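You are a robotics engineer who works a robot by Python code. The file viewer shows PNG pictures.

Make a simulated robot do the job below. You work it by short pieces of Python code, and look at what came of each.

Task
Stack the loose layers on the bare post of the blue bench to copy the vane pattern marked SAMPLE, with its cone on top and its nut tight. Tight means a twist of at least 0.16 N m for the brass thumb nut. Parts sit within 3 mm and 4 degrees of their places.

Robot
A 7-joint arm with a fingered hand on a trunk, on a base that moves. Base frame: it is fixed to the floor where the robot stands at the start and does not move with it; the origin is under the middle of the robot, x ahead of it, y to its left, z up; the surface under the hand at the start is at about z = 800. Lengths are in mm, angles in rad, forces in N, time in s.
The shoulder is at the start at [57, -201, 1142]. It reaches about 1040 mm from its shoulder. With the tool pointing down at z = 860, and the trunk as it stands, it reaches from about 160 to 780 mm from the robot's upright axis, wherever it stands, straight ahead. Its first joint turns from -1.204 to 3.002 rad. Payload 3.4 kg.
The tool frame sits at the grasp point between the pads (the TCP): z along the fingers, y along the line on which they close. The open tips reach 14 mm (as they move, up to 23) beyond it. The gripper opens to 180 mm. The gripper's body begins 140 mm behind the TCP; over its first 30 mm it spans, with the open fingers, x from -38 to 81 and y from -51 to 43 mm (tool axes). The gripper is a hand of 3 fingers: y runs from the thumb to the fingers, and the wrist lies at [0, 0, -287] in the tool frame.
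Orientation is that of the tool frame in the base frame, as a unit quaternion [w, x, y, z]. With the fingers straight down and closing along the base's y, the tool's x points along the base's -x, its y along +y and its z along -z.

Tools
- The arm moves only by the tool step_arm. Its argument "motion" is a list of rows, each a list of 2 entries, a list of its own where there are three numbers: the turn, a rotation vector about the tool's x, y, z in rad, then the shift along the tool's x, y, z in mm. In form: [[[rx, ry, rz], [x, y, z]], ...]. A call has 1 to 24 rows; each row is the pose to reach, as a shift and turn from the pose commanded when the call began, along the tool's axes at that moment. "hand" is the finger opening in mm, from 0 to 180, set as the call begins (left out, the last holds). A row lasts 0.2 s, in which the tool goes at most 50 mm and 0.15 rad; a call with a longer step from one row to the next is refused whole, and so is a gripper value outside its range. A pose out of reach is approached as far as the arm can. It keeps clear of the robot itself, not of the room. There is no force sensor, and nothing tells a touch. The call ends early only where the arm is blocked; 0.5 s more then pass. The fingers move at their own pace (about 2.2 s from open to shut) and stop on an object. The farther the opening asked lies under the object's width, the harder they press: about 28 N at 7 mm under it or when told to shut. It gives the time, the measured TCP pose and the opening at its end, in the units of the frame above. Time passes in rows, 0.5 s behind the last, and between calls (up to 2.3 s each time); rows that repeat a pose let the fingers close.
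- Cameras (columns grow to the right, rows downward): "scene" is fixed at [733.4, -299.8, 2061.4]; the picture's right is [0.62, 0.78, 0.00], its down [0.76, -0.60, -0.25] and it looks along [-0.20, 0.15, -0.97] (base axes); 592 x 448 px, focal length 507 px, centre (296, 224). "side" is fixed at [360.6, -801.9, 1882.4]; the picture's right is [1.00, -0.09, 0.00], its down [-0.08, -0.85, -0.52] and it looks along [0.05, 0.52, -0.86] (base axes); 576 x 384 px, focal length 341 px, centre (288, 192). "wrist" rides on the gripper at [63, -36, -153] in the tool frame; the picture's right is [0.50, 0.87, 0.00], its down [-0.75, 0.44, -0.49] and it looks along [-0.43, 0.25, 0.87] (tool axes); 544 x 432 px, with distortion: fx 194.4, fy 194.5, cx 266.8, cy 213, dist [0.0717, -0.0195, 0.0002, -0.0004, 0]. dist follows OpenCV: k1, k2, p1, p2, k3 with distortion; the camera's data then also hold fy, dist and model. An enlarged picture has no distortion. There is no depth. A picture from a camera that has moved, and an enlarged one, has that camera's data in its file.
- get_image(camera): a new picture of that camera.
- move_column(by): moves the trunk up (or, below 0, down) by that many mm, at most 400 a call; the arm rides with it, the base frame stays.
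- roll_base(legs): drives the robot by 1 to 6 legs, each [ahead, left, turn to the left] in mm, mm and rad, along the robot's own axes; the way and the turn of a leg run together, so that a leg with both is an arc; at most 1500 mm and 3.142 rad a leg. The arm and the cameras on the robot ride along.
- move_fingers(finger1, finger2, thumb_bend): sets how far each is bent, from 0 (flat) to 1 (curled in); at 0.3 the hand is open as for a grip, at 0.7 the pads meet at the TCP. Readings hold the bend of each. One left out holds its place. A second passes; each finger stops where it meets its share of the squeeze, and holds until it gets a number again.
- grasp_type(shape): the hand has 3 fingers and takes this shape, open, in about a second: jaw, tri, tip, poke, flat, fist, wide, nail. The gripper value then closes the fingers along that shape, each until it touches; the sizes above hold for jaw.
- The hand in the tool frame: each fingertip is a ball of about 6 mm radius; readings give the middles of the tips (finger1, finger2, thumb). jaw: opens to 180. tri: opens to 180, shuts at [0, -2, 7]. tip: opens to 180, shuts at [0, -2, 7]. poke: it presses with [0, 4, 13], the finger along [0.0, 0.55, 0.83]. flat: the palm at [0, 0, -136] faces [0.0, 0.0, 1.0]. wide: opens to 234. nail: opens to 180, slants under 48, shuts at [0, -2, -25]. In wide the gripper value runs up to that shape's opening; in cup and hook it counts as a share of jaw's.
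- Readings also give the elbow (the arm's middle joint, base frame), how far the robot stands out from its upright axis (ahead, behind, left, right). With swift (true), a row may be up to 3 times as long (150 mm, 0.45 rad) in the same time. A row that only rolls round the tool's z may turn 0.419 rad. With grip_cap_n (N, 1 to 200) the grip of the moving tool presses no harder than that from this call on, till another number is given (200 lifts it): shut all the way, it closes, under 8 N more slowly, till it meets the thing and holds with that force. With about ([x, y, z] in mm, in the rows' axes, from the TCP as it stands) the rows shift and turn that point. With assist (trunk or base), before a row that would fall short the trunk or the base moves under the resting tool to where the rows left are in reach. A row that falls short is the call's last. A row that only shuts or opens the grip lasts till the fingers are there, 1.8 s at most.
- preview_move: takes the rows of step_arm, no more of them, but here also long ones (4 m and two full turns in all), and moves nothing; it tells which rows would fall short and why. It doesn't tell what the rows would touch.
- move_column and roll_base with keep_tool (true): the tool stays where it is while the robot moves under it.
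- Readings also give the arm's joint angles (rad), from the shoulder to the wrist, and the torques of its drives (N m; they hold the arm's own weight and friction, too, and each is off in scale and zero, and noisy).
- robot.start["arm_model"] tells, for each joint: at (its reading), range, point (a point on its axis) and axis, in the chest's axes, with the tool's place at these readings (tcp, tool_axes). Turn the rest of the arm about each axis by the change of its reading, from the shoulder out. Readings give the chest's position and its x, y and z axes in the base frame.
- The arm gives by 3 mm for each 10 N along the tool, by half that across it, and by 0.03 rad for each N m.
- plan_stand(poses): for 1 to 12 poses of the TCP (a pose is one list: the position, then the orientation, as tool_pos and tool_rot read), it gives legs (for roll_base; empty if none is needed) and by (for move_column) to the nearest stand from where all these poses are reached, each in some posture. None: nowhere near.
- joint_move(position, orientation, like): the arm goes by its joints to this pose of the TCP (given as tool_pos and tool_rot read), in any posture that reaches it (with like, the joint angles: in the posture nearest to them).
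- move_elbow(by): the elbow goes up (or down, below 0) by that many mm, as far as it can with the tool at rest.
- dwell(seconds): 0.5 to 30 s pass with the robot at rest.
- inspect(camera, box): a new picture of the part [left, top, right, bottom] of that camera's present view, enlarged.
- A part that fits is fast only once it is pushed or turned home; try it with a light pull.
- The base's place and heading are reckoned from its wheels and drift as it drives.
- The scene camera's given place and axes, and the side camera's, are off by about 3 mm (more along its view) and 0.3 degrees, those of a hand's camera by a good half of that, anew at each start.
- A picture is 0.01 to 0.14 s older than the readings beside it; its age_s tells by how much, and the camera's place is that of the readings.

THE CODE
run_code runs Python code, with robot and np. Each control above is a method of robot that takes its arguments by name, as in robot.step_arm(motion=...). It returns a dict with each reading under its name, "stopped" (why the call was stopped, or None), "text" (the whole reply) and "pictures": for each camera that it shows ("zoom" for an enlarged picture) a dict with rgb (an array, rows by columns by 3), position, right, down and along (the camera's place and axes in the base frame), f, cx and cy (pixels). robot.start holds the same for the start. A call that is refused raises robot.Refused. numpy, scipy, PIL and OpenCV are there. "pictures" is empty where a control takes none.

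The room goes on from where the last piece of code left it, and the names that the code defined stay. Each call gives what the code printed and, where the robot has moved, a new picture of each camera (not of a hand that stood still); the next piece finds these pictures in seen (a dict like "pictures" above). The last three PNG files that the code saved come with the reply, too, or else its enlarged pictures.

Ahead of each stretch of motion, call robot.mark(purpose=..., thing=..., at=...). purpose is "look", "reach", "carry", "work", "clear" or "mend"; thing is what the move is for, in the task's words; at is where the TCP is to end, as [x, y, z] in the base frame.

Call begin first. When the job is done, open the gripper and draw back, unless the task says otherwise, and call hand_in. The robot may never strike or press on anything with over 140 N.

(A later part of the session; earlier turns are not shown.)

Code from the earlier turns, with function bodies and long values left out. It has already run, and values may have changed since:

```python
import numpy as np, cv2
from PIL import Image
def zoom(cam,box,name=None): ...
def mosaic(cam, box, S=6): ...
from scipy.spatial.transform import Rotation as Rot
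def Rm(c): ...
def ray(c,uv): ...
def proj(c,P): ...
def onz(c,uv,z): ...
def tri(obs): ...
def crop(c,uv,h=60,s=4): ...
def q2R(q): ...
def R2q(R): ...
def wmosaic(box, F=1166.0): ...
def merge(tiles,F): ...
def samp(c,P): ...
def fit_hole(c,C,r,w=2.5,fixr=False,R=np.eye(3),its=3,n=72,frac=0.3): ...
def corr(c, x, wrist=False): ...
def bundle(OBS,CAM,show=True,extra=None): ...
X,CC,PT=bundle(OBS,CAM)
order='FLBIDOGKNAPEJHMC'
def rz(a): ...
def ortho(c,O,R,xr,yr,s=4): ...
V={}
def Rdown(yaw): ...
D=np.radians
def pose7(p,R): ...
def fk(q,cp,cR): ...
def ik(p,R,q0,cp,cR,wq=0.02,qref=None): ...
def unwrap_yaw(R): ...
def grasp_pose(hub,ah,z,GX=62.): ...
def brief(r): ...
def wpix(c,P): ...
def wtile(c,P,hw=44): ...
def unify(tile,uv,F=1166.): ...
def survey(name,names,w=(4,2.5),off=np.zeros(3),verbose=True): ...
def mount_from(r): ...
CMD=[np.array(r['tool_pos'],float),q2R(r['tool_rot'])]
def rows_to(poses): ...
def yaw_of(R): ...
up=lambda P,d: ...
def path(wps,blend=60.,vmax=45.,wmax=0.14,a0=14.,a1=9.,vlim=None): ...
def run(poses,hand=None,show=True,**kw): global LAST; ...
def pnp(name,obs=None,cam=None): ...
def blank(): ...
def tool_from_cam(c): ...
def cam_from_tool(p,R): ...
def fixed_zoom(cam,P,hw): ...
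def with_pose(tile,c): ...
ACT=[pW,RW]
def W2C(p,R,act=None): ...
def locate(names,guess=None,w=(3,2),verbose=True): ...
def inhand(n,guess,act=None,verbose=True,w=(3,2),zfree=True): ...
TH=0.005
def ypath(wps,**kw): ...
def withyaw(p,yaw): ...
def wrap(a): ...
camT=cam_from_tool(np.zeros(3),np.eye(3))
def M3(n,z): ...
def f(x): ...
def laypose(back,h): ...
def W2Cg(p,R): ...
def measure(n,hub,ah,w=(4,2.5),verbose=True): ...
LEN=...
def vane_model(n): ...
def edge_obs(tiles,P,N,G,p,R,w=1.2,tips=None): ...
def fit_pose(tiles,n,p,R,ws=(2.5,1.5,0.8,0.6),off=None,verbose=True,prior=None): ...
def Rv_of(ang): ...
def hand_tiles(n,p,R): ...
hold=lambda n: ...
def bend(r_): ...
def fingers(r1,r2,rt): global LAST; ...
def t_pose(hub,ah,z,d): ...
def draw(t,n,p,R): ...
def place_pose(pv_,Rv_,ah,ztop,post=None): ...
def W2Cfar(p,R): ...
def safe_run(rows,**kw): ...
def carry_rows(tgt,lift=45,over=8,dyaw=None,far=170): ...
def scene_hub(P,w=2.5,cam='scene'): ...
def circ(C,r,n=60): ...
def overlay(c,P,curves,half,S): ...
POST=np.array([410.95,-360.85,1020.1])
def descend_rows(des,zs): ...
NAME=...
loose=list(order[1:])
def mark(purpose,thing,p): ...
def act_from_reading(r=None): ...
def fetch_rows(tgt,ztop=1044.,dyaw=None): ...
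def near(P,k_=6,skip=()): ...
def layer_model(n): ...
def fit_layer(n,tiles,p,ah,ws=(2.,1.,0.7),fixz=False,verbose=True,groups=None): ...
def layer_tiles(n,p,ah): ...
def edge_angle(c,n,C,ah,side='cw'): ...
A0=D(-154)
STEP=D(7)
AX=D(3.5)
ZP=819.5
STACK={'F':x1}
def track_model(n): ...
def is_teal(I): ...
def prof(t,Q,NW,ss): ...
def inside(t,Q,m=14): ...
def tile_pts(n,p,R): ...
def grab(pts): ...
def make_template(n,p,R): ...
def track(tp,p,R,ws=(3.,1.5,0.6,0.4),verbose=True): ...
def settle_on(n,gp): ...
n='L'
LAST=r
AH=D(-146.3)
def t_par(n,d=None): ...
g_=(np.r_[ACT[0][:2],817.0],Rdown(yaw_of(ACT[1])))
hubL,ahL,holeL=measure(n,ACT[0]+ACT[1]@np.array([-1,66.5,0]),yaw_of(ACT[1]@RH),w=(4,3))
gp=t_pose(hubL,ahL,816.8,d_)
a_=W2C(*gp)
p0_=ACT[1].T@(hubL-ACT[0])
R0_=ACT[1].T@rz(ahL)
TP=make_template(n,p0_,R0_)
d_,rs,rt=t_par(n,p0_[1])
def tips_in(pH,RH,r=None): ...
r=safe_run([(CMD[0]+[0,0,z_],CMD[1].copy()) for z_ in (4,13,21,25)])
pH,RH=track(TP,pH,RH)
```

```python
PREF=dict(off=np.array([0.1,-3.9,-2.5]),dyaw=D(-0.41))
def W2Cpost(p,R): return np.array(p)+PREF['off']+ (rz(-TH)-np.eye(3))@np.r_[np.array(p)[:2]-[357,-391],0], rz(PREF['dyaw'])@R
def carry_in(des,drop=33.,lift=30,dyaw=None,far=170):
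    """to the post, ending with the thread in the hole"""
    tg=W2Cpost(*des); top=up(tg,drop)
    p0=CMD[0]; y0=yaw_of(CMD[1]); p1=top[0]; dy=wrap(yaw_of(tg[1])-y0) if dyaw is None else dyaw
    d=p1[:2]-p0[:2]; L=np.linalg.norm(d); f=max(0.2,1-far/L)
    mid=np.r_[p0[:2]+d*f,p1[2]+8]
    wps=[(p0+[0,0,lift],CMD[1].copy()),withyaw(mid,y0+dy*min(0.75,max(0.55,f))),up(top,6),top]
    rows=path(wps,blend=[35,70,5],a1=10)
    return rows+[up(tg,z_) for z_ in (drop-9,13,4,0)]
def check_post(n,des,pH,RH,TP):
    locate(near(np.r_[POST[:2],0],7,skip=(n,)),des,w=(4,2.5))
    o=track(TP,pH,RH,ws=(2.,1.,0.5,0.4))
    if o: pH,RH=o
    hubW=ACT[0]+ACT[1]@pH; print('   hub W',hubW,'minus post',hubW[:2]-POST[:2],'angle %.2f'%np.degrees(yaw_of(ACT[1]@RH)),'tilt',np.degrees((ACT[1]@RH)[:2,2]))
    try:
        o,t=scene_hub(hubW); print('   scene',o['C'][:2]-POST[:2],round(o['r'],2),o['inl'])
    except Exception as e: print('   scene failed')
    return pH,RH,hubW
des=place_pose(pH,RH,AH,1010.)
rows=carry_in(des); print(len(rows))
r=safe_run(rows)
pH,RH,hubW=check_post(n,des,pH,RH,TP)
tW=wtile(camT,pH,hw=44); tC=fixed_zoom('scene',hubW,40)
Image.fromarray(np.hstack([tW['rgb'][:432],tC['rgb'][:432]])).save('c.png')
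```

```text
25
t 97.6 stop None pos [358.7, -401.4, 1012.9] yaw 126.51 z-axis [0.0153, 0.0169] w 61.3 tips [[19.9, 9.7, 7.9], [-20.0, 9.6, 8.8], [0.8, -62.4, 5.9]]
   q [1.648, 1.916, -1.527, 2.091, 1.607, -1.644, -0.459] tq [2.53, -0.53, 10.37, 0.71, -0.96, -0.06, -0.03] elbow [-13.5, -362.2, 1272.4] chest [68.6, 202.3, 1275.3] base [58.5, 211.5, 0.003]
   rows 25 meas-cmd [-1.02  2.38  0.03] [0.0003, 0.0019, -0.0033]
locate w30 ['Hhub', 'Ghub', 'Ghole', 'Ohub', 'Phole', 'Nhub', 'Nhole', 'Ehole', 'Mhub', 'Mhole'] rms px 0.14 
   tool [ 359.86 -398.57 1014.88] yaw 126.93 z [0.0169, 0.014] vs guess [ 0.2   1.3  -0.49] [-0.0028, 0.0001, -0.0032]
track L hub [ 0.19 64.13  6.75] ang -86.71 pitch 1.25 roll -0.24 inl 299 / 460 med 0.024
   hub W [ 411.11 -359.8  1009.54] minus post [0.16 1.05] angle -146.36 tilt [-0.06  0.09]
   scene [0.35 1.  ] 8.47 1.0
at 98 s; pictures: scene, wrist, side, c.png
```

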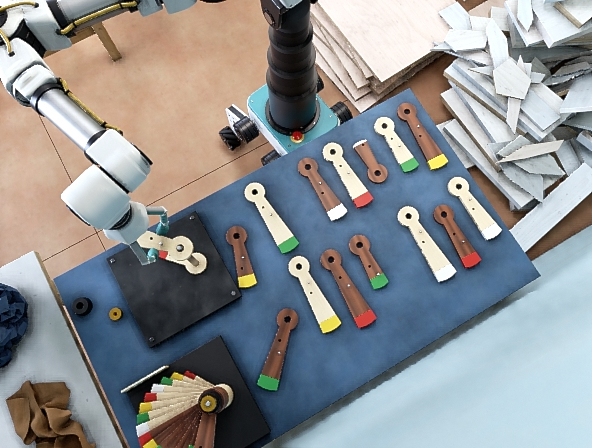

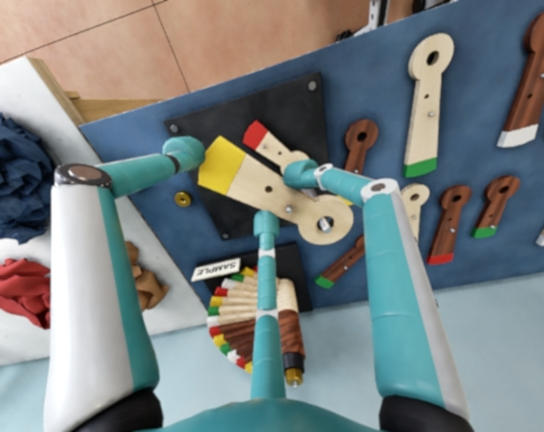

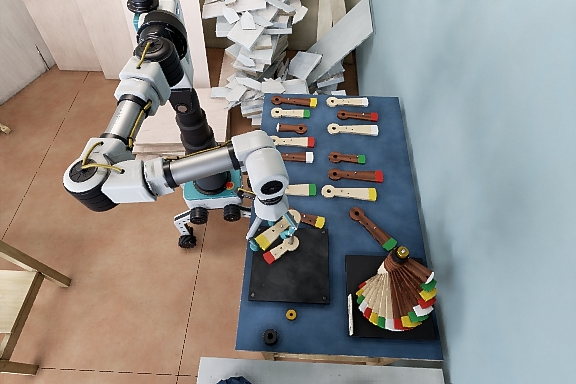

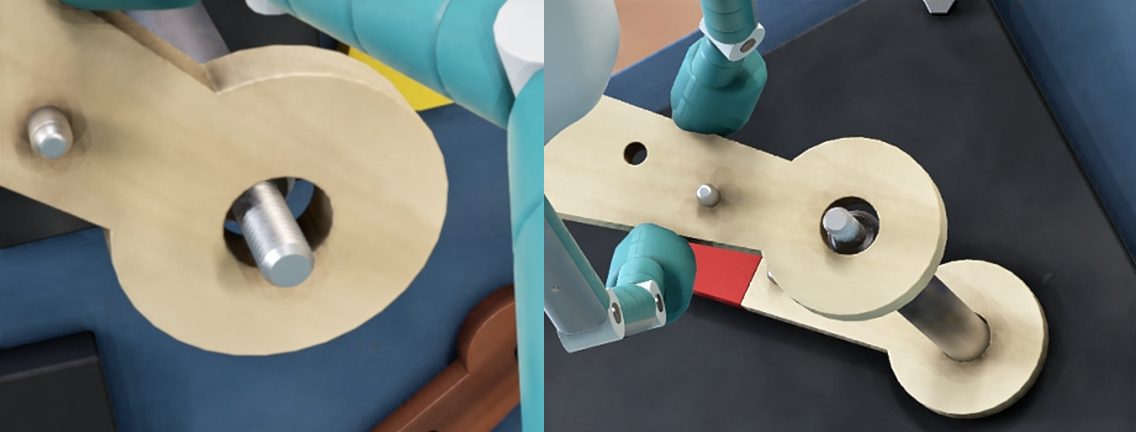

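```python
def slide_rows(des,ztop_now,ztop_end):
    p,R=W2C(*des); H=ztop_now-ztop_end
    zs=[];z_=H;v=2.5
    steps=[2.5,5,5.5,7,12,20]
    for s_ in steps:
        if z_-s_>14: z_-=s_; zs.append(z_)
    m=max(0,int(np.ceil((z_-13)/26)))
    zs+=list(np.linspace(z_,13,m+1)[1:])+[4,0]
    return [(p+[0,0,h],R) for h in zs]
def pre_seat(n,i,AH,pH,RH,TP,hubW):
    zt=ZP+10*(i+1)+11
    des=place_pose(pH,RH,AH,zt)
    r=safe_run(slide_rows(des,hubW[2],zt))
    o=track(TP,pH,RH,ws=(2.5,1.,0.5,0.4))
    if o: pH,RH=o
    pr,Rr=act_from_reading(); 
    print('   by readings: hub',pr+Rr@pH,'angle %.2f'%np.degrees(yaw_of(Rr@RH)))
    pz=np.r_[POST[:2],zt]
    x=fit_layer(n,layer_tiles(n,pz,AH),pz,AH,ws=(2.,1.2,0.7))
    return pH,RH,x
pH,RH,x=pre_seat(n,1,AH,pH,RH,TP,hubW)
def look3(P,Pt,hw=30):
    tC=fixed_zoom('scene',P,hw+4); tS=fixed_zoom('side',P,hw); tW=wtile(camT,Pt,hw=70)
    Image.fromarray(np.hstack([tW['rgb'][24:408],tS['rgb'],tC['rgb'][32:416]])).save('c.png')
look3(x[:3]+rz(x[3])@[50,0,0],pH+RH@[50,0,0])
```

```text
t 100.4 stop None pos [359.4, -404.0, 852.8] yaw 126.61 z-axis [0.0188, 0.0152] w 61.1 tips [[19.9, 9.7, 7.9], [-18.4, 10.0, 8.3], [0.1, -64.5, 6.5]]
   q [1.508, 1.854, -1.864, 2.023, 1.429, -1.206, -0.449] tq [3.3, 2.65, 9.78, 1.09, -1.16, 0.07, 0.05] elbow [8.5, -367.8, 1270.2] chest [68.6, 202.3, 1273.7] base [58.5, 211.5, 0.003]
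   rows 12 meas-cmd [-0.2   0.89 -1.03] [-0.0031, -0.0028, -0.0026]
track L hub [ 1.09 63.92  6.19] ang -87.17 pitch 1.11 roll -0.41 inl 304 / 460 med 0.027
   by readings: hub [ 410.22 -361.21  849.66] angle -145.87
layer L hub [ 411.45 -361.34  850.75] angle -145.91 inl 174 / 188 bias -0.03
at 100 s; pictures: scene, wrist, side, c.png
```

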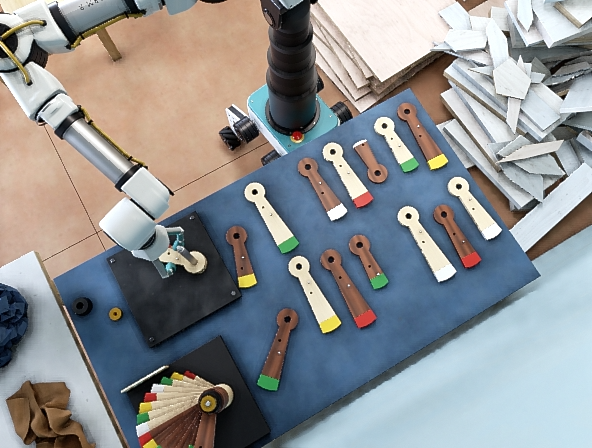

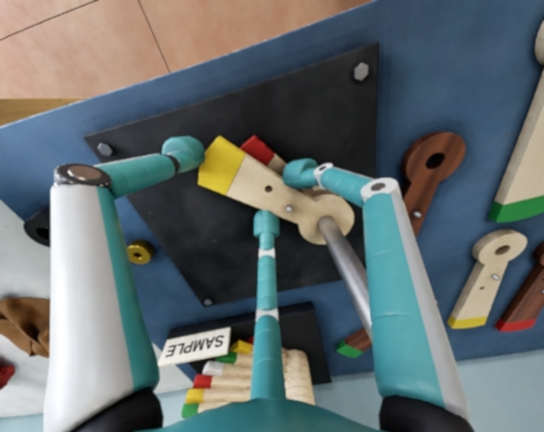

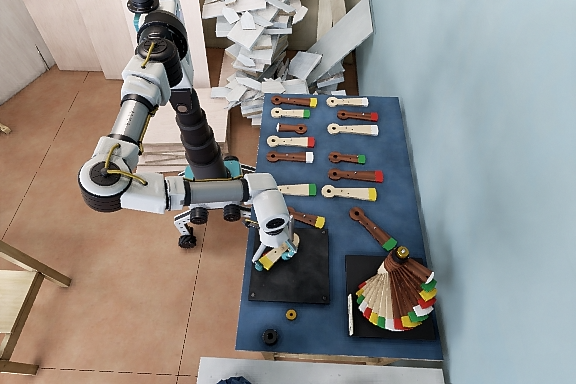

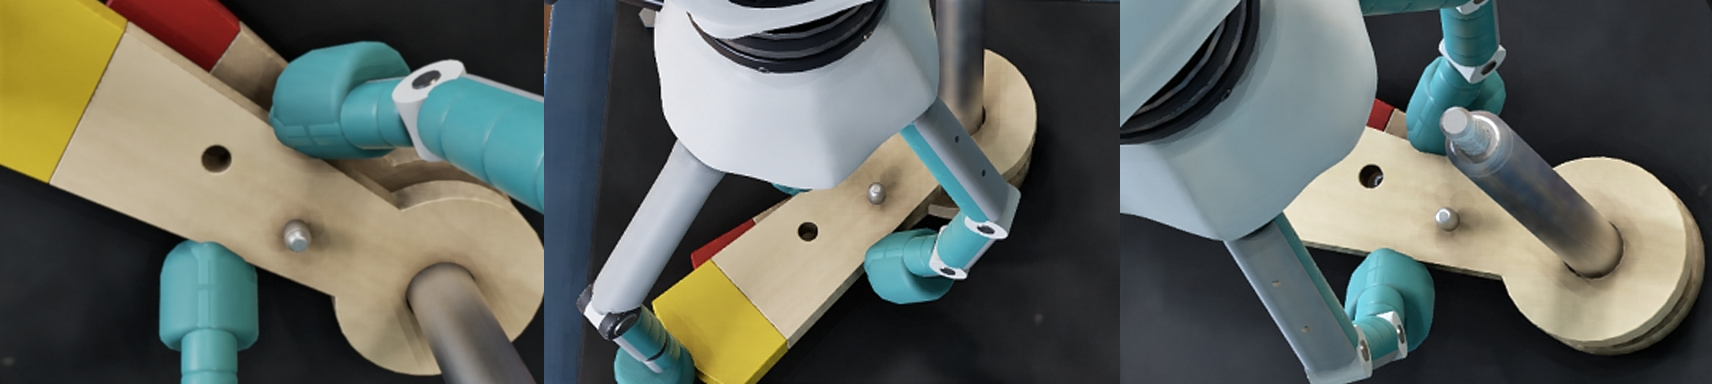

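```python
def target_angle(i):
    """hole angle for layer i: over the pin below, leaning toward the sample's angle within the play"""
    prev=STACK[order[i-1]]; rh=V[order[i]]['rh']
    pin=prev[:3]+rz(prev[3]+STEP)@[rh,0,0]; ap=np.arctan2(pin[1]-POST[1],pin[0]-POST[0])
    return ap+np.clip(wrap(A0+i*STEP-ap),-0.45/rh,0.45/rh)
def seat(n,i,x,gap=0.5):
    AH=target_angle(i); da=wrap(AH-x[3]); dz=ZP+10*(i+1)+gap-x[2]
    hubC=x[:3]+PREF['off']; Rz=rz(da)
    p=hubC+Rz@(CMD[0]-hubC)+np.r_[0.8*(POST[:2]-x[:2]),0]; R=Rz@CMD[1]
    print('   seat: turn %.2f dz %.1f'%(np.degrees(da),dz))
    r=safe_run([(p+[0,0,dz*f_],R) for f_ in (0.12,0.4,0.7,0.92,1.0)])
    pz=np.r_[POST[:2],ZP+10*(i+1)]
    return fit_layer(n,layer_tiles(n,pz,AH),pz,AH,ws=(2.,1.2,0.7))
x=seat(n,1,x)
o=track(TP,pH,RH,ws=(2.5,1.,0.5,0.4))
assert abs(x[2]-(ZP+20))<2 
nn='B'; d_,rs,rt=t_par(nn)
mark('clear',NAME[n],[CMD[0][0],CMD[0][1],1058])
r=fingers(rs+7,rs+7,rt+7)
look3(x[:3]+rz(x[3])@[50,0,0],pH+RH@[50,0,0])
```

```text
seat: turn -0.50 dz -10.8
t 101.8 stop None pos [359.2, -404.4, 843.6] yaw 126.10 z-axis [0.0153, 0.0169] w 61.1 tips [[19.9, 9.7, 7.9], [-18.4, 10.0, 8.3], [0.1, -64.5, 6.5]]
   q [1.494, 1.847, -1.883, 2.018, 1.419, -1.175, -0.435] tq [3.08, 3.71, 9.53, 1.68, -0.99, -0.06, 0.03] elbow [11.0, -367.0, 1274.6] chest [68.7, 202.3, 1273.7] base [58.5, 211.5, 0.003]
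   rows 5 meas-cmd [ 0.34 -0.35  0.52] [-0.0012, 0.0008, -0.0028]
layer L hub [ 410.56 -361.25  840.1 ] angle -146.71 inl 172 / 191 bias -0.02
track L hub [ 0.59 64.04  6.43] ang -86.87 pitch 1.19 roll -0.64 inl 319 / 460 med 0.029
t 103.1 stop None pos [358.9, -404.3, 843.5] yaw 126.10 z-axis [0.0153, 0.0169] w 99.5 tips [[29.1, 17.0, 7.7], [-28.7, 17.5, 8.0], [0.1, -94.1, 7.3]]
   q [1.494, 1.848, -1.883, 2.018, 1.417, -1.173, -0.435] tq [3.61, 2.95, 9.51, 1.41, -0.9, -0.1, -0.01] elbow [11.0, -367.0, 1274.6] chest [68.6, 202.4, 1273.7] base [58.5, 211.5, 0.003]
at 103 s; pictures: scene, wrist, side, c.png
```

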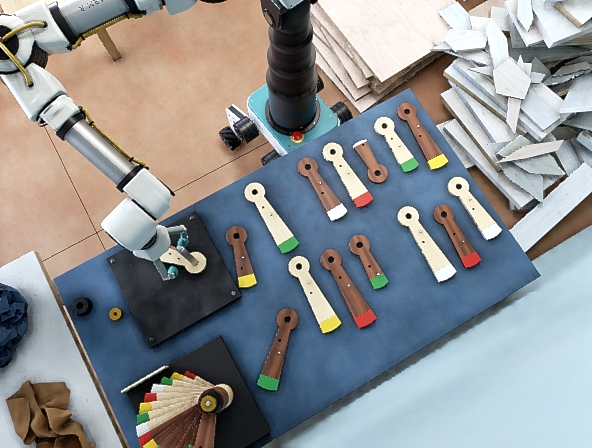

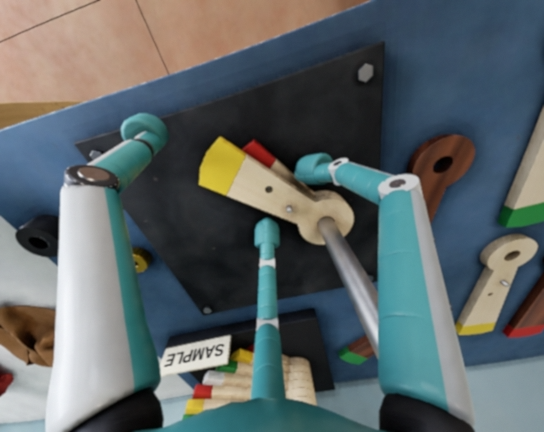

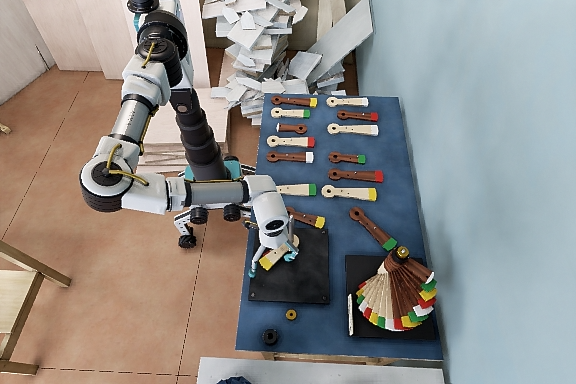

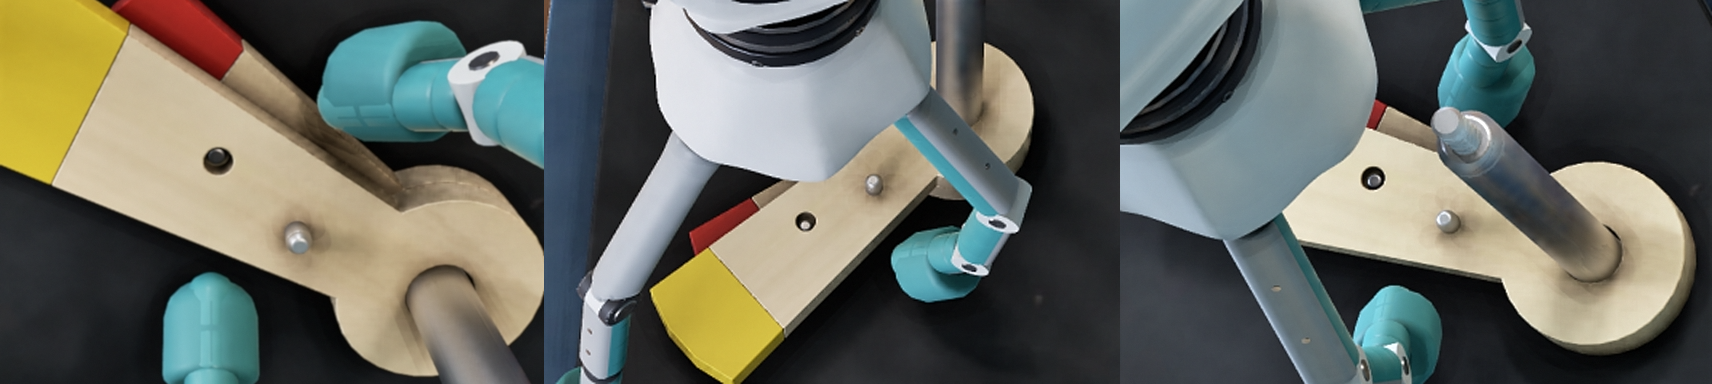

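```python
def W2Cg(p,R):
    p=np.array(p,float); return p+[0.9,-4.3,-2.2]+(rz(-0.004)-np.eye(3))@np.r_[p[:2]-[464,-69],0], rz(D(-0.3))@R
def fetch_rows(gp,ztop=1044.,dyaw=None):
    """from the stack: straight up past the post, over, and down to a hover over gp"""
    for h in (26,40,60,80,100,130):
        tgt=W2Cg(*up(gp,h))
        p0=CMD[0]; y0=yaw_of(CMD[1]); p1=tgt[0]; dy=wrap(yaw_of(tgt[1])-y0) if dyaw is None else dyaw
        d=p1[:2]-p0[:2]; L=np.linalg.norm(d); f=min(0.7,150/L)
        top=np.r_[p0[:2],ztop+14]; mid=np.r_[p0[:2]+d*f,ztop+8]; pre=p1+[0,0,22]
        l1=np.linalg.norm(mid-top); l2=np.linalg.norm(pre-mid)
        wps=[(top,CMD[1].copy()),withyaw(mid,y0+dy*0.97*l1/(l1+l2)),withyaw(pre,y0+dy*0.97),tgt]
        rows=path(wps,blend=[24,70,17],vmax=49,wmax=0.148,a0=20,a1=12)
        if len(rows)<=24: break
    return rows,h
def settle_on(n,gp):
    """from the hover down to grasp height; returns the flat vane's pose in the tool frame"""
    tg=W2C(*up(gp,-0.4)); H=CMD[0][2]-tg[0][2]
    r=safe_run(path([up(tg,H*0.55),tg],blend=H*0.3,vmax=30 if H>45 else 14,a1=3.5))
    locate(near(gp[0],7),gp)
    for _ in range(2):
        e=ACT[0]-gp[0]
        if e[2]>0.6 or e[2]<-0.6 or np.linalg.norm(e[:2])>2.2:
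            print('adjust',e); r=run([W2C(*up(gp,0.3 if e[2]<0 else 0))]); locate(near(gp[0],7),gp)
        else: break
    return ACT[1].T@(V[n]['hub']-ACT[0]),ACT[1].T@rz(V[n]['ah'])
def measure_stack(i):
    n=order[i]; pz=np.r_[POST[:2],ZP+10*(i+1)]; a_=A0+i*STEP
    x=fit_layer(n,layer_tiles(n,pz,a_),pz,a_,ws=(2.5,1.2,0.7)); STACK[n]=x
    print('   off sample: %.2f deg, z %+.2f'%(np.degrees(x[3]-a_),x[2]-pz[2])); return x
ZG=816.85
loose.remove('L')
i=2; n=order[i]; d_,rs,rt=t_par(n)
gp=t_pose(V[n]['hub'],V[n]['ah'],ZG,d_)
rows,h=fetch_rows(gp); print(len(rows),h)
mark('reach',NAME[n],W2Cg(*gp)[0])
r=safe_run(rows)
locate(near(gp[0],7),up(gp,h),w=(5,2.5))
measure_stack(i-1)
p0_,R0_=settle_on(n,gp); print('flat',p0_,np.degrees(yaw_of(R0_)))
TP=make_template(n,p0_,R0_); blank()
```

```text
23 26
NOT RUN would fall short: row 12, 13, 14, 15, 16, 19, 20, 21, 22, 23 (row 12: joint 2, 4 at its end (1 is at the shoulder); short by 12.0 mm and 0.035 rad; another posture of the arm reaches the last pose; with assist the robot looks for a place from which the rows are in reach)
fingertips at the last pose, as now bent (base frame): [[454.0, 210.0, 832.0], [464.0, 267.0, 832.0], [569.0, 220.0, 833.0]]
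Traceback (most recent call last):
  File "code65", line 36, in <module>
    r=safe_run(rows)
  File "code48", line 12, in safe_run
    print('NOT RUN',pv['text']); raise RuntimeError('preview')
                                 ^^^^^^^^^^^^^^^^^^^^^^^^^^^^^
RuntimeError: preview
at 103 s; pictures: scene, wrist, side
```

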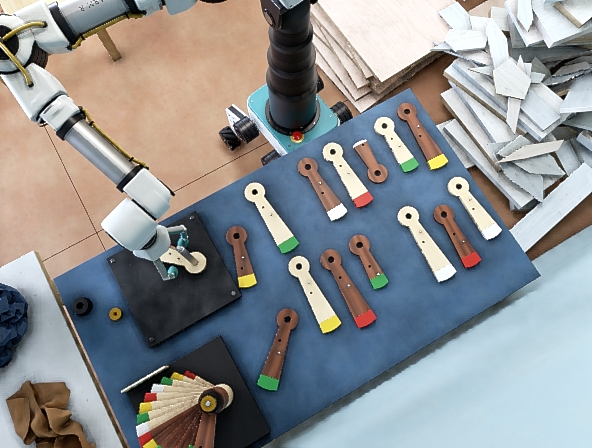

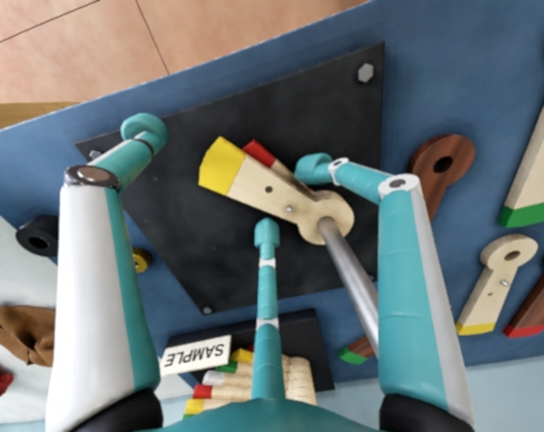

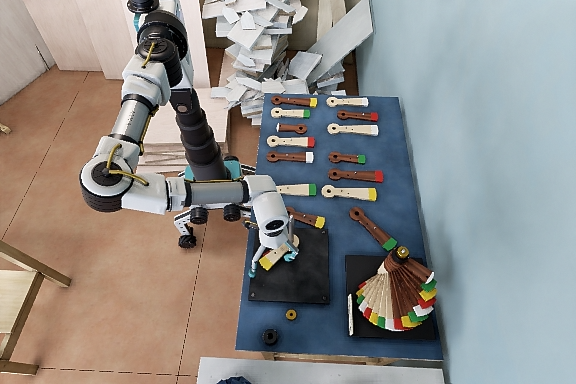

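```python
SH=np.array([86.,5.])
def bow(a,b,rmin=400.,m=3):
    """points between a and b, pushed out so that they stay rmin from the shoulder"""
    out=[]
    ra,rb=np.linalg.norm(a[:2]-SH),np.linalg.norm(b[:2]-SH)
    for t in np.linspace(0,1,m+2)[1:-1]:
        p=a*(1-t)+b*t; v=p[:2]-SH; r_=np.linalg.norm(v); lim=min(rmin,max(ra,rb),(ra*(1-t)+rb*t)+10)
        if r_<lim: p=np.r_[SH+v/r_*lim,p[2]]
        out.append(p)
    return out
def spread(pts,y0,dy):
    l=np.r_[0,np.cumsum(np.linalg.norm(np.diff(pts,axis=0),axis=1))]
    return [withyaw(p,y0+dy*s_/l[-1]) for p,s_ in zip(pts[1:],l[1:])]
def fetch_rows(gp,ztop=1044.,dyaw=None):
    for h in (26,40,60,80,100,130):
        tgt=W2Cg(*up(gp,h))
        p0=CMD[0]; y0=yaw_of(CMD[1]); p1=tgt[0]; dy=wrap(yaw_of(tgt[1])-y0) if dyaw is None else dyaw
        d=p1[:2]-p0[:2]; L=np.linalg.norm(d); f=min(0.7,150/L)
        top=np.r_[p0[:2],ztop+14]; mid=np.r_[p0[:2]+d*f,ztop+8]; pre=p1+[0,0,22]
        v=mid[:2]-SH; mid[:2]=SH+v*max(1,410/np.linalg.norm(v))
        pts=np.array([top,mid]+bow(mid,pre)+[pre])
        wps=[(top,CMD[1].copy())]+spread(pts,y0,dy*0.97)+[tgt]
        rows=path(wps,blend=[24,70,70,70,70,17],vmax=49,wmax=0.148,a0=20,a1=12)
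        if len(rows)<=24: break
    return rows,h
rows,h=fetch_rows(gp); print(len(rows),h)
print(robot.preview_move(motion=rows_to(rows))['text'])
for p,R in rows: print(p.round(),round(np.degrees(yaw_of(R))),end=' ')
print()
for yaw in (261,240,200): print(yaw,robot.preview_move(motion=rows_to(rows[:12]+[(rows[-1][0],Rdown(D(yaw)))]))['text'].split('\n')[0])
```

```text
23 26
every row is in reach
fingertips at the last pose, as now bent (base frame): [[454.0, 210.0, 832.0], [464.0, 267.0, 832.0], [569.0, 220.0, 833.0]]
[ 359. -404.  856.] 126 [ 359. -404.  888.] 126 [ 359. -404.  936.] 126 [ 359. -404.  985.] 126 [ 359. -404. 1034.] 126 [ 367. -372. 1057.] 132 [ 378. -329. 1055.] 141 [ 391. -286. 1050.] 149 [ 407. -245. 1041.] 158 [ 425. -207. 1027.] 166 [ 443. -169. 1011.] 175 [ 457. -129.  996.] -177 [469. -87. 981.] -168 [477. -46. 967.] -160 [480.  -3. 952.] -151 [479.  39. 937.] -143 [475.  81. 922.] -134 [473. 124. 906.] -126 [473. 166. 890.] -117 [474. 204. 875.] -110 [475. 229. 863.] -104 [475. 235. 848.] -101 [475. 235. 841.] -99 
261 every row is in reach
240 every row is in reach
200 every row is in reach
at 103 s; pictures: scene, wrist, side
```

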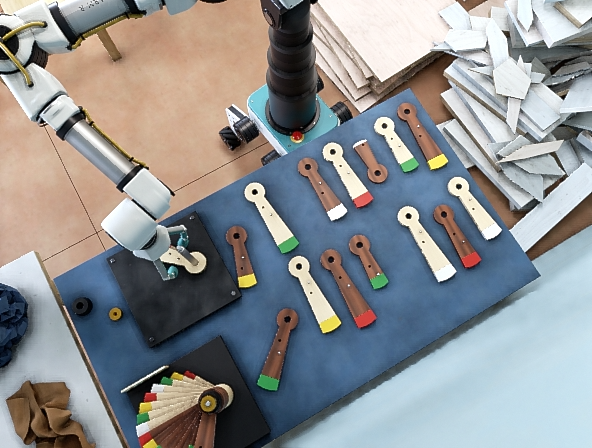

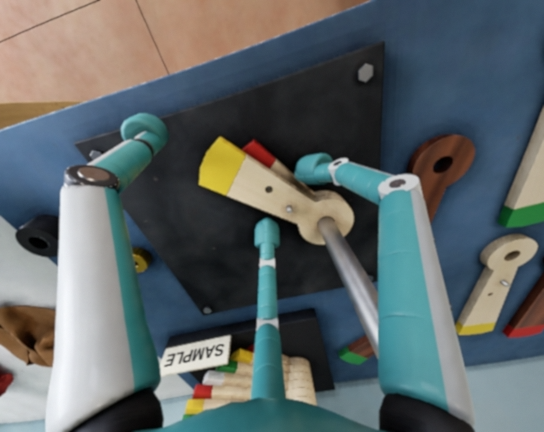

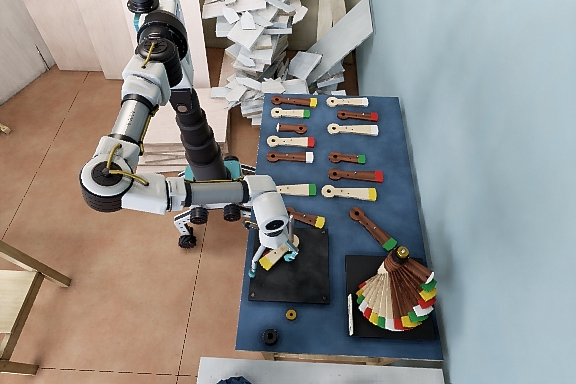

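```python
r=safe_run(rows)
locate(near(gp[0],7),up(gp,h),w=(5,2.5))
measure_stack(i-1)
p0_,R0_=settle_on(n,gp); print('flat',p0_,np.degrees(yaw_of(R0_)))
TP=make_template(n,p0_,R0_); blank()
```

```text
t 108.3 stop None pos [475.9, 237.5, 841.9] yaw -99.49 z-axis [-0.0011, 0.0043] w 99.6 tips [[29.1, 17.0, 7.7], [-29.1, 16.2, 7.5], [0.1, -94.1, 7.3]]
   q [1.384, 0.431, -1.789, 2.133, 1.243, -1.421, -1.227] tq [20.0, 1.44, 9.36, 3.54, -1.07, -0.01, 0.0] elbow [444.7, -121.5, 1195.0] chest [70.4, 207.9, 1274.9] base [58.5, 211.5, 0.003]
   rows 23 meas-cmd [0.75 2.4  1.25] [0.0043, 0.0011, -0.0008]
locate w31 ['Bhub', 'Bhole', 'Chub', 'Chole', 'Ahub', 'Ahole', 'Dhub', 'Ihub'] rms px 0.30 
   tool [474.41 241.14 843.53] yaw -99.08 z [-0.0001, 0.0033] vs guess [1.39 1.71 0.68] [0.0033, 0.0001, 0.0012]
layer L hub [ 410.79 -360.9   839.56] angle -146.66 inl 247 / 257 bias -0.02
   off sample: 0.34 deg, z +0.06
t 109.8 stop None pos [474.9, 235.0, 814.4] yaw -99.57 z-axis [-0.0005, -0.0056] w 99.6 tips [[29.1, 17.0, 7.7], [-29.0, 17.0, 7.4], [0.1, -94.1, 7.3]]
   q [1.344, 0.421, -1.824, 2.105, 1.189, -1.4, -1.227] tq [19.18, 1.52, 8.75, 3.11, -0.91, -0.11, -0.06] elbow [440.0, -120.6, 1177.0] chest [70.2, 207.8, 1274.9] base [58.5, 211.5, 0.003]
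   rows 5 meas-cmd [1.13 1.61 0.83] [-0.0023, 0.0005, -0.0009]
locate w32 ['Bhub', 'Bhole', 'Chub', 'Chole', 'Ahub', 'Ahole', 'Dhub', 'Ihub'] rms px 0.31 
   tool [471.65 239.22 816.63] yaw -99.07 z [0.0007, -0.0058] vs guess [-1.37 -0.21 -0.22] [-0.0058, -0.0007, 0.0013]
flat [-0.53 60.69  4.85] -86.42679923309161
at 110 s; pictures: scene, wrist, side, c.png
```

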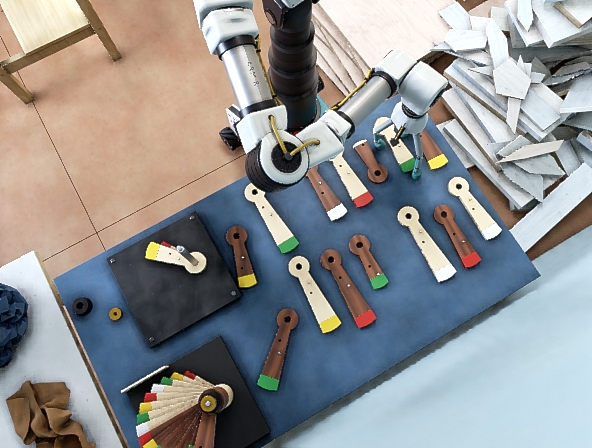

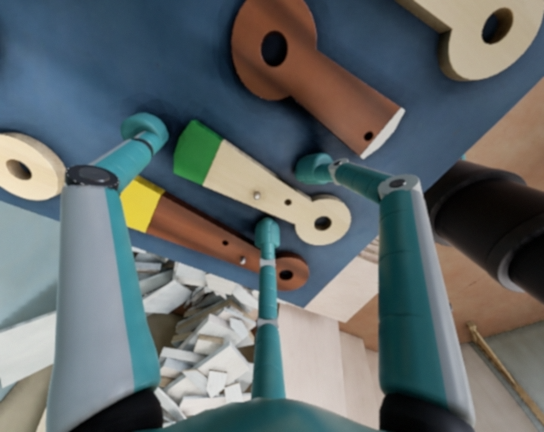

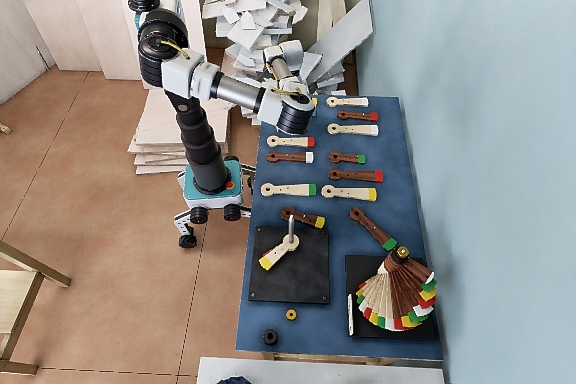

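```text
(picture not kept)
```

```python
def close_T(n,p0_,R0_,TP):
    d_,rs,rt=t_par(n,p0_[1])
    r=fingers(rs-6,rs-6,rt-4.5)
    pH,RH=track(TP,p0_,R0_); tips_in(pH,RH)
    return pH,RH
def grip_ok(n,pH,RH):
    t=[RH.T@(np.array(tp)-pH) for tp in LAST['fingertips']]
    dth=np.linalg.norm(t[2][:2])-LEN[n]
    ok=dth<5.6 and all(v[2]<-0.8 for v in t) and abs(RH[2,0])<0.05 and abs(RH[2,1])<0.06
    print('   thumb to end %.1f'%dth,'ok' if ok else 'NOT OK'); return ok
pH,RH=close_T(n,p0_,R0_,TP)
assert grip_ok(n,pH,RH)
AH=target_angle(i)
mark('carry',NAME[n],W2Cpost(*place_pose(pH,RH,AH,ZP+10*(i+1)))[0])
r=safe_run([(CMD[0]+[0,0,z_],CMD[1].copy()) for z_ in (4,13,21,25)])
pH,RH=track(TP,pH,RH); tips_in(pH,RH); grip_ok(n,pH,RH); blank()
```

```text
t 111.3 stop None pos [474.0, 235.4, 815.0] yaw -99.41 z-axis [0.0008, -0.0072] w 79.0 tips [[21.7, 11.9, 9.3], [-19.8, 11.7, 7.9], [0.3, -79.9, 8.0]]
   q [1.346, 0.419, -1.822, 2.101, 1.194, -1.403, -1.23] tq [18.45, 0.65, 7.68, 3.05, -0.98, 0.04, 0.03] elbow [438.8, -117.9, 1182.5] chest [70.2, 207.0, 1275.9] base [58.4, 211.5, 0.003]
track B hub [ 1.34 66.06  5.8 ] ang -86.97 pitch -0.10 roll -0.42 inl 377 / 427 med 0.012
   tips in vane [[55.2, -17.5, -3.3], [53.2, 24.0, -2.2], [145.7, 8.7, -2.0]]
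   thumb to end 5.0 ok
t 112.5 stop None pos [475.7, 233.9, 838.0] yaw -99.41 z-axis [0.0024, -0.0059] w 81.9 tips [[21.0, 10.5, 9.9], [-19.3, 10.8, 8.7], [0.0, -83.7, 6.3]]
   q [1.386, 0.429, -1.805, 2.135, 1.236, -1.417, -1.218] tq [20.93, 1.28, 9.89, 3.54, -0.92, -0.21, -0.06] elbow [442.4, -123.8, 1193.8] chest [71.5, 206.8, 1275.1] base [58.5, 211.5, 0.003]
   rows 4 meas-cmd [ 1.93  0.51 -0.57] [-0.0026, -0.0023, 0.0019]
track B hub [ 1.91 63.8   4.15] ang -87.88 pitch -2.01 roll -0.26 inl 362 / 427 med 0.015
   tips in vane [[54.1, -17.1, -3.8], [52.3, 23.1, -2.8], [147.3, 7.4, 3.0]]
   thumb to end 6.5 NOT OK
at 112 s; pictures: scene, wrist, side, c.png
```

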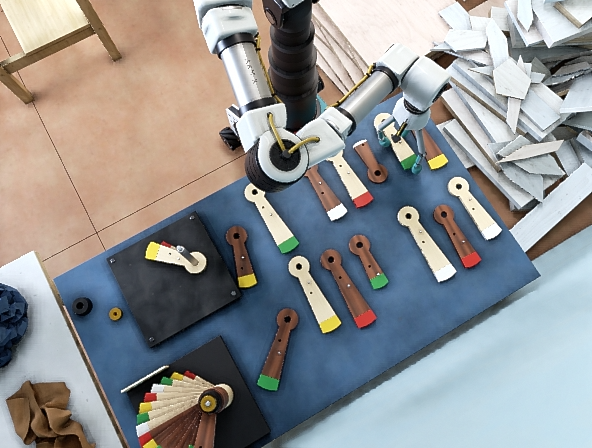

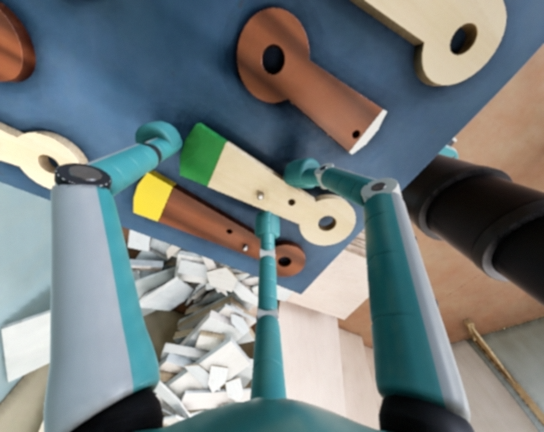

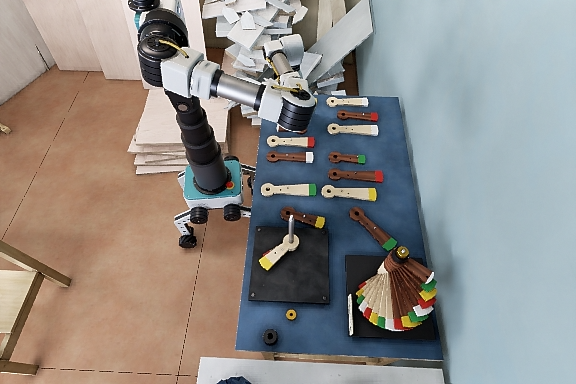

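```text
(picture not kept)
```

```python
def t_pose(hub,ah,z,d,rt=None,ds=0.95):
    """lengthwise grasp; with rt the tool leans so that the thumb tip is ds lower than the TCP level"""
    a_=ah+AX; R=Rdown(a_+D(270))
    if rt: R=R@Rot.from_rotvec([-ds/rt,0,0]).as_matrix()
    return np.array([hub[0]+d*np.cos(a_),hub[1]+d*np.sin(a_),z]),R
g_=t_pose(V[n]['hub'],V[n]['ah'],817.4,62,rt=88); print('thumb z',(g_[0]+g_[1]@[0,-88,7])[2],'side z',(g_[0]+g_[1]@[0,15,7])[2])
locate(near(gp[0],7,skip=(n,)),up(tuple(ACT),23.5))
mark('mend',NAME[n]+': thumb lost its touch, set down and grip anew',CMD[0]-[0,0,23])
g_=(np.r_[ACT[0][:2],817.6],g_[1])
r=safe_run(path([W2C(*up(g_,-0.3))],vmax=12,a1=3))
r=fingers(32,32,94)
locate(near(gp[0],7,skip=(n,)),g_)
def remeasure(n,pH,RH):
    hub_,ah_,hole_=measure(n,ACT[0]+ACT[1]@pH,yaw_of(ACT[1]@RH),w=(4,3))
    V[n]['hub']=hub_;V[n]['ah']=ah_;PT[n+'hub']=hub_;PT[n+'hole']=hole_
    p0_=ACT[1].T@(hub_-ACT[0]); R0_=ACT[1].T@rz(ah_); print('flat',p0_,np.degrees(yaw_of(R0_))); return p0_,R0_
p0_,R0_=remeasure(n,pH,RH)
def tip_heights(r=None):
    r=r or LAST
    print('   tip gaps over bench',[round(float((ACT[0]+ACT[1]@np.array([t[0],t[1],7.2]))[2]-808.95),2) for t in r['fingertips']])
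tip_heights(); blank()
```

```text
thumb z 809.4504263448248 side z 810.5623365653694
locate w33 ['Chub', 'Chole', 'Ahub', 'Ahole', 'Dhub', 'Ihub'] rms px 0.33 
   tool [472.46 237.85 839.53] yaw -99.12 z [0.0016, -0.0078] vs guess [ 0.81 -1.37 -0.59] [-0.002, -0.0009, -0.0008]
t 113.8 stop None pos [474.0, 234.6, 817.1] yaw -99.49 z-axis [-0.0167, 0.0042] w 81.9 tips [[21.0, 10.5, 9.9], [-19.3, 10.8, 8.7], [0.0, -83.7, 6.3]]
   q [1.351, 0.429, -1.822, 2.103, 1.208, -1.384, -1.243] tq [19.91, 1.13, 9.86, 3.39, -0.91, -0.03, -0.05] elbow [439.0, -122.8, 1184.6] chest [71.6, 206.8, 1275.1] base [58.5, 211.5, 0.003]
   rows 5 meas-cmd [0.23 1.21 0.76] [-0.002, 0.0045, 0.0009]
t 115.3 stop None pos [474.1, 234.7, 817.2] yaw -99.50 z-axis [-0.0164, 0.007] w 99.7 tips [[29.5, 16.9, 6.5], [-29.2, 16.7, 7.6], [-0.5, -94.5, 6.7]]
   q [1.351, 0.431, -1.822, 2.101, 1.21, -1.384, -1.243] tq [19.72, 1.07, 8.99, 3.33, -1.02, -0.01, -0.08] elbow [439.0, -122.8, 1184.6] chest [71.5, 206.8, 1275.1] base [58.5, 211.5, 0.003]
locate w34 ['Chub', 'Chole', 'Ahub', 'Ahole', 'Dhub', 'Ihub'] rms px 0.35 
   tool [471.84 238.04 818.21] yaw -99.11 z [-0.0147, 0.0051] vs guess [-0.62  0.19  0.61] [0.0033, 0.0041, 0.0007]
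measure B [407.03 246.6  811.68] ah -11.31 rh 40.95 8.400859535033497 1.0 3.319360048611965 1.0
flat [ 1.83 65.24  7.53] -87.8011765080872
   tip gaps over bench [2.24, 2.4, 0.61]
at 115 s; pictures: scene, wrist, side, c.png
```

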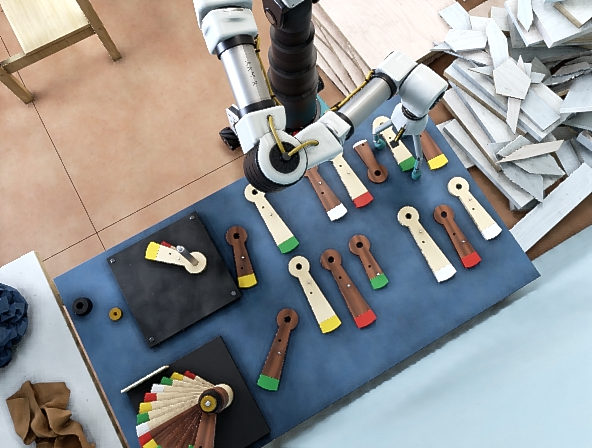

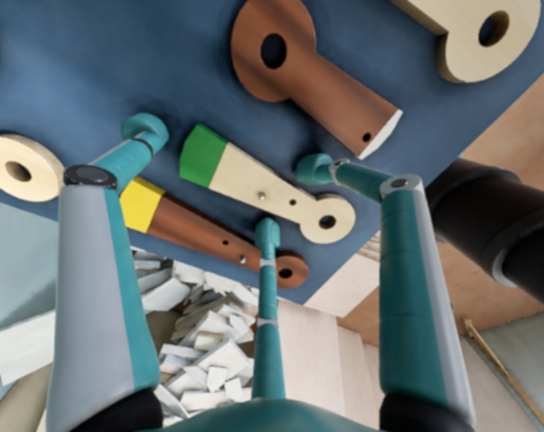

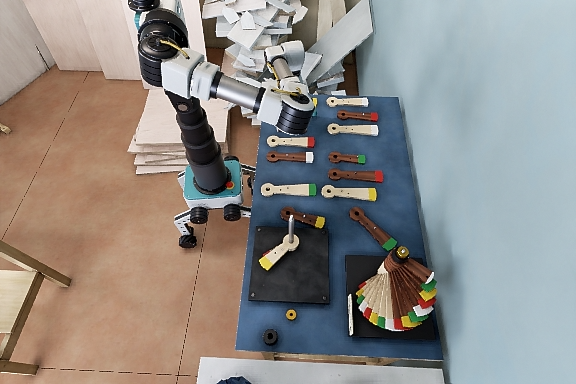

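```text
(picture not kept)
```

```python
gp=t_pose(V[n]['hub'],V[n]['ah'],816.9,65.,rt=88,ds=0.6)
a_=W2C(*gp); r=safe_run([((CMD[0]+a_[0])/2,a_[1]),a_])
locate(near(gp[0],7),gp); tip_heights()
p0_=ACT[1].T@(V[n]['hub']-ACT[0]); R0_=ACT[1].T@rz(V[n]['ah']); print('flat',p0_,np.degrees(yaw_of(R0_)))
TP=make_template(n,p0_,R0_)
assert 816.4<ACT[0][2]<817.5
def close_T(n,p0_,R0_,TP):
    d_,rs,rt=t_par(n,p0_[1])
    r=fingers(rs-9,rs-9,rt-10)
    pH,RH=track(TP,p0_,R0_); tips_in(pH,RH)
    return pH,RH
pH,RH=close_T(n,p0_,R0_,TP)
assert grip_ok(n,pH,RH)
mark('carry',NAME[n],W2Cpost(*place_pose(pH,RH,AH,ZP+10*(i+1)))[0])
r=safe_run([(CMD[0]+[0,0,z_],CMD[1].copy()) for z_ in (4,13,21,25)])
pH,RH=track(TP,pH,RH); tips_in(pH,RH); grip_ok(n,pH,RH); blank()
```

```text
t 115.9 stop None pos [473.3, 233.6, 815.0] yaw -98.60 z-axis [-0.0085, 0.0006] w 99.7 tips [[29.5, 16.9, 6.5], [-29.2, 16.7, 7.6], [-0.5, -94.5, 6.7]]
   q [1.349, 0.429, -1.829, 2.105, 1.199, -1.386, -1.251] tq [20.59, 0.46, 9.07, 3.91, -1.0, -0.13, -0.04] elbow [437.1, -121.3, 1183.7] chest [71.4, 206.8, 1275.1] base [58.5, 211.5, 0.003]
   rows 2 meas-cmd [-0.06  0.48 -0.03] [-0.0015, 0.0042, -0.0062]
locate w35 ['Bhub', 'Bhole', 'Chub', 'Chole', 'Ahub', 'Ahole', 'Dhub', 'Ihub'] rms px 0.23 
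   tool [471.01 237.49 816.62] yaw -98.24 z [-0.0088, 0.0007] vs guess [-0.42 -0.28 -0.28] [-0.0003, 0.002, -0.0076]
   tip gaps over bench [0.63, 0.6, -0.37]
flat [ 0.15 64.58  5.5 ] -86.93807419097452
t 117.1 stop None pos [474.3, 233.3, 817.0] yaw -98.51 z-axis [-0.0069, 0.0019] w 78.0 tips [[19.0, 14.9, 8.6], [-20.0, 13.2, 9.0], [-0.3, -76.5, 7.4]]
   q [1.353, 0.429, -1.827, 2.107, 1.199, -1.388, -1.253] tq [18.32, -0.33, 7.92, 3.61, -0.37, 0.11, -0.02] elbow [437.6, -121.9, 1183.0] chest [71.2, 206.7, 1275.1] base [58.5, 211.5, 0.003]
track B hub [-0.88 68.02  6.86] ang -86.18 pitch 0.69 roll -0.10 inl 385 / 431 med 0.011
   tips in vane [[54.3, -16.3, -2.4], [53.4, 22.7, -2.8], [144.2, 9.0, -2.3]]
   thumb to end 3.5 ok
t 118.4 stop None pos [473.3, 233.3, 839.8] yaw -98.44 z-axis [-0.003, -0.0026] w 78.1 tips [[18.2, 17.2, 9.3], [-21.2, 15.4, 10.2], [0.6, -74.0, 6.8]]
   q [1.382, 0.435, -1.801, 2.138, 1.237, -1.415, -1.241] tq [20.97, 1.3, 9.86, 3.46, -0.89, -0.16, -0.07] elbow [441.9, -126.3, 1193.1] chest [71.5, 206.7, 1275.1] base [58.5, 211.5, 0.003]
   rows 4 meas-cmd [-0.06  0.18 -0.23] [-0.0048, -0.0012, -0.0034]
track B hub [-2.04 70.19  7.79] ang -85.69 pitch 1.09 roll 0.13 inl 357 / 431 med 0.014
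   tips in vane [[54.3, -16.2, -2.6], [53.1, 23.2, -3.4], [144.0, 8.2, -1.7]]
   thumb to end 3.2 ok
at 118 s; pictures: scene, wrist, side, c.png
```

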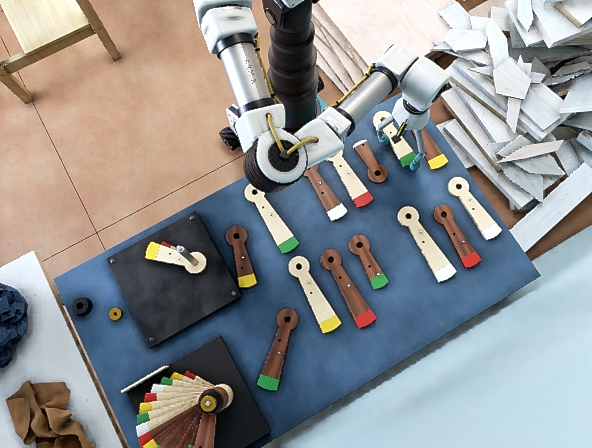

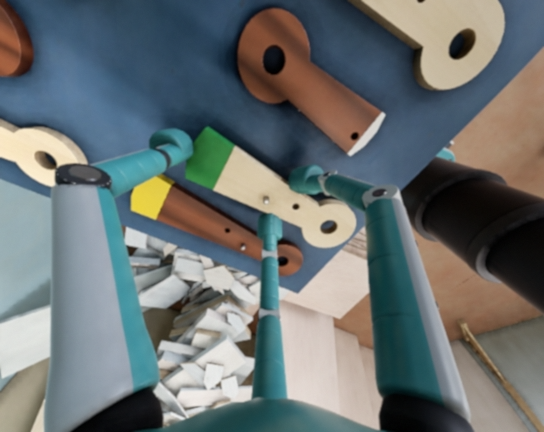

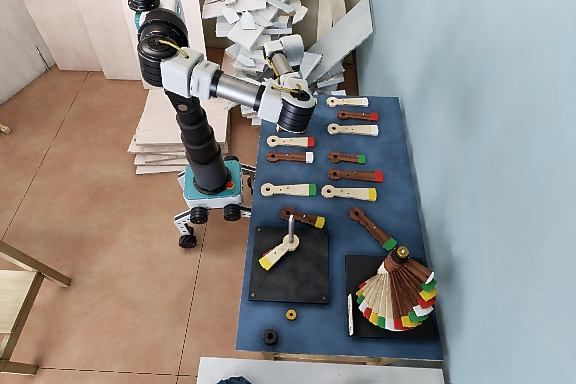

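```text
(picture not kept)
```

```python
pH,RH=track(TP,pH,RH)
PREF['off']=np.array([0.0,-4.4,-2.3])
def carry_in(des,drop=33.,lift=30,dyaw=None,far=170):
    tg=W2Cpost(*des); top=up(tg,drop)
    p0=CMD[0]; y0=yaw_of(CMD[1]); p1=top[0]; dy=wrap(yaw_of(tg[1])-y0) if dyaw is None else dyaw
    d=p1[:2]-p0[:2]; L=np.linalg.norm(d); f=max(0.2,1-far/L)
    mid=np.r_[p0[:2]+d*f,p1[2]+8]; v=mid[:2]-SH; mid[:2]=SH+v*max(1,410/np.linalg.norm(v))
    s0=p0+[0,0,lift]
    pts=np.array([s0]+bow(s0,mid)+[mid,p1+[0,0,6]])
    sp=spread(pts,y0,dy); sp[-1]=(sp[-1][0],tg[1])
    rows=path([(s0,CMD[1].copy())]+sp+[top],blend=[min(35,lift*0.6),70,70,70,70,5],vmax=49,wmax=0.148,a0=14,a1=11)
    return rows,[up(tg,z_) for z_ in (drop-9,13,4,0)]
def go_post(des,**kw):
    a_,b_=carry_in(des,**kw); print('   carry rows',len(a_),'+4')
    if len(a_)+4<=24: return safe_run(a_+b_)
    safe_run(a_,show=False); return safe_run(b_)
des=place_pose(pH,RH,AH,1010.)
r=go_post(des)
pH,RH,hubW=check_post(n,des,pH,RH,TP); tips_in(pH,RH); grip_ok(n,pH,RH); blank()
```

```text
track B hub [-2.04 70.19  7.79] ang -85.69 pitch 1.08 roll 0.13 inl 356 / 431 med 0.015
   carry rows 20 +4
t 123.5 stop None pos [358.1, -411.6, 1013.3] yaw 133.84 z-axis [0.0168, 0.0037] w 77.4 tips [[18.2, 17.2, 9.3], [-21.2, 15.4, 10.2], [0.6, -74.0, 6.8]]
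   q [1.677, 1.915, -1.548, 2.072, 1.59, -1.658, -0.607] tq [2.48, -0.25, 10.07, 1.0, -1.06, -0.02, 0.04] elbow [-13.7, -364.3, 1267.1] chest [67.8, 202.0, 1274.8] base [58.5, 211.5, 0.003]
   rows 24 meas-cmd [-1.    1.31 -0.87] [-0.0066, -0.0007, -0.0011]
locate w36 ['Hhub', 'Ghub', 'Ghole', 'Phub', 'Phole', 'Nhub', 'Nhole', 'Mhub', 'Mhole'] rms px 0.11 
   tool [ 359.62 -408.78 1015.4 ] yaw 134.34 z [0.0167, 0.0043] vs guess [ 0.44 -0.28 -1.07] [-0.0061, -0.0007, 0.0004]
track B hub [-2.15 70.35  7.64] ang -85.73 pitch 1.03 roll 0.27 inl 277 / 431 med 0.021
   hub W [ 411.56 -361.12 1008.83] minus post [ 0.61 -0.27] angle -139.94 tilt [0.01 0.21]
   scene [ 0.59 -0.06] 8.46 0.9861111111111112
   tips in vane [[54.5, -16.3, -2.7], [53.3, 23.1, -3.4], [144.1, 8.0, -1.7]]
   thumb to end 3.4 ok
at 124 s; pictures: scene, wrist, side, c.png
```

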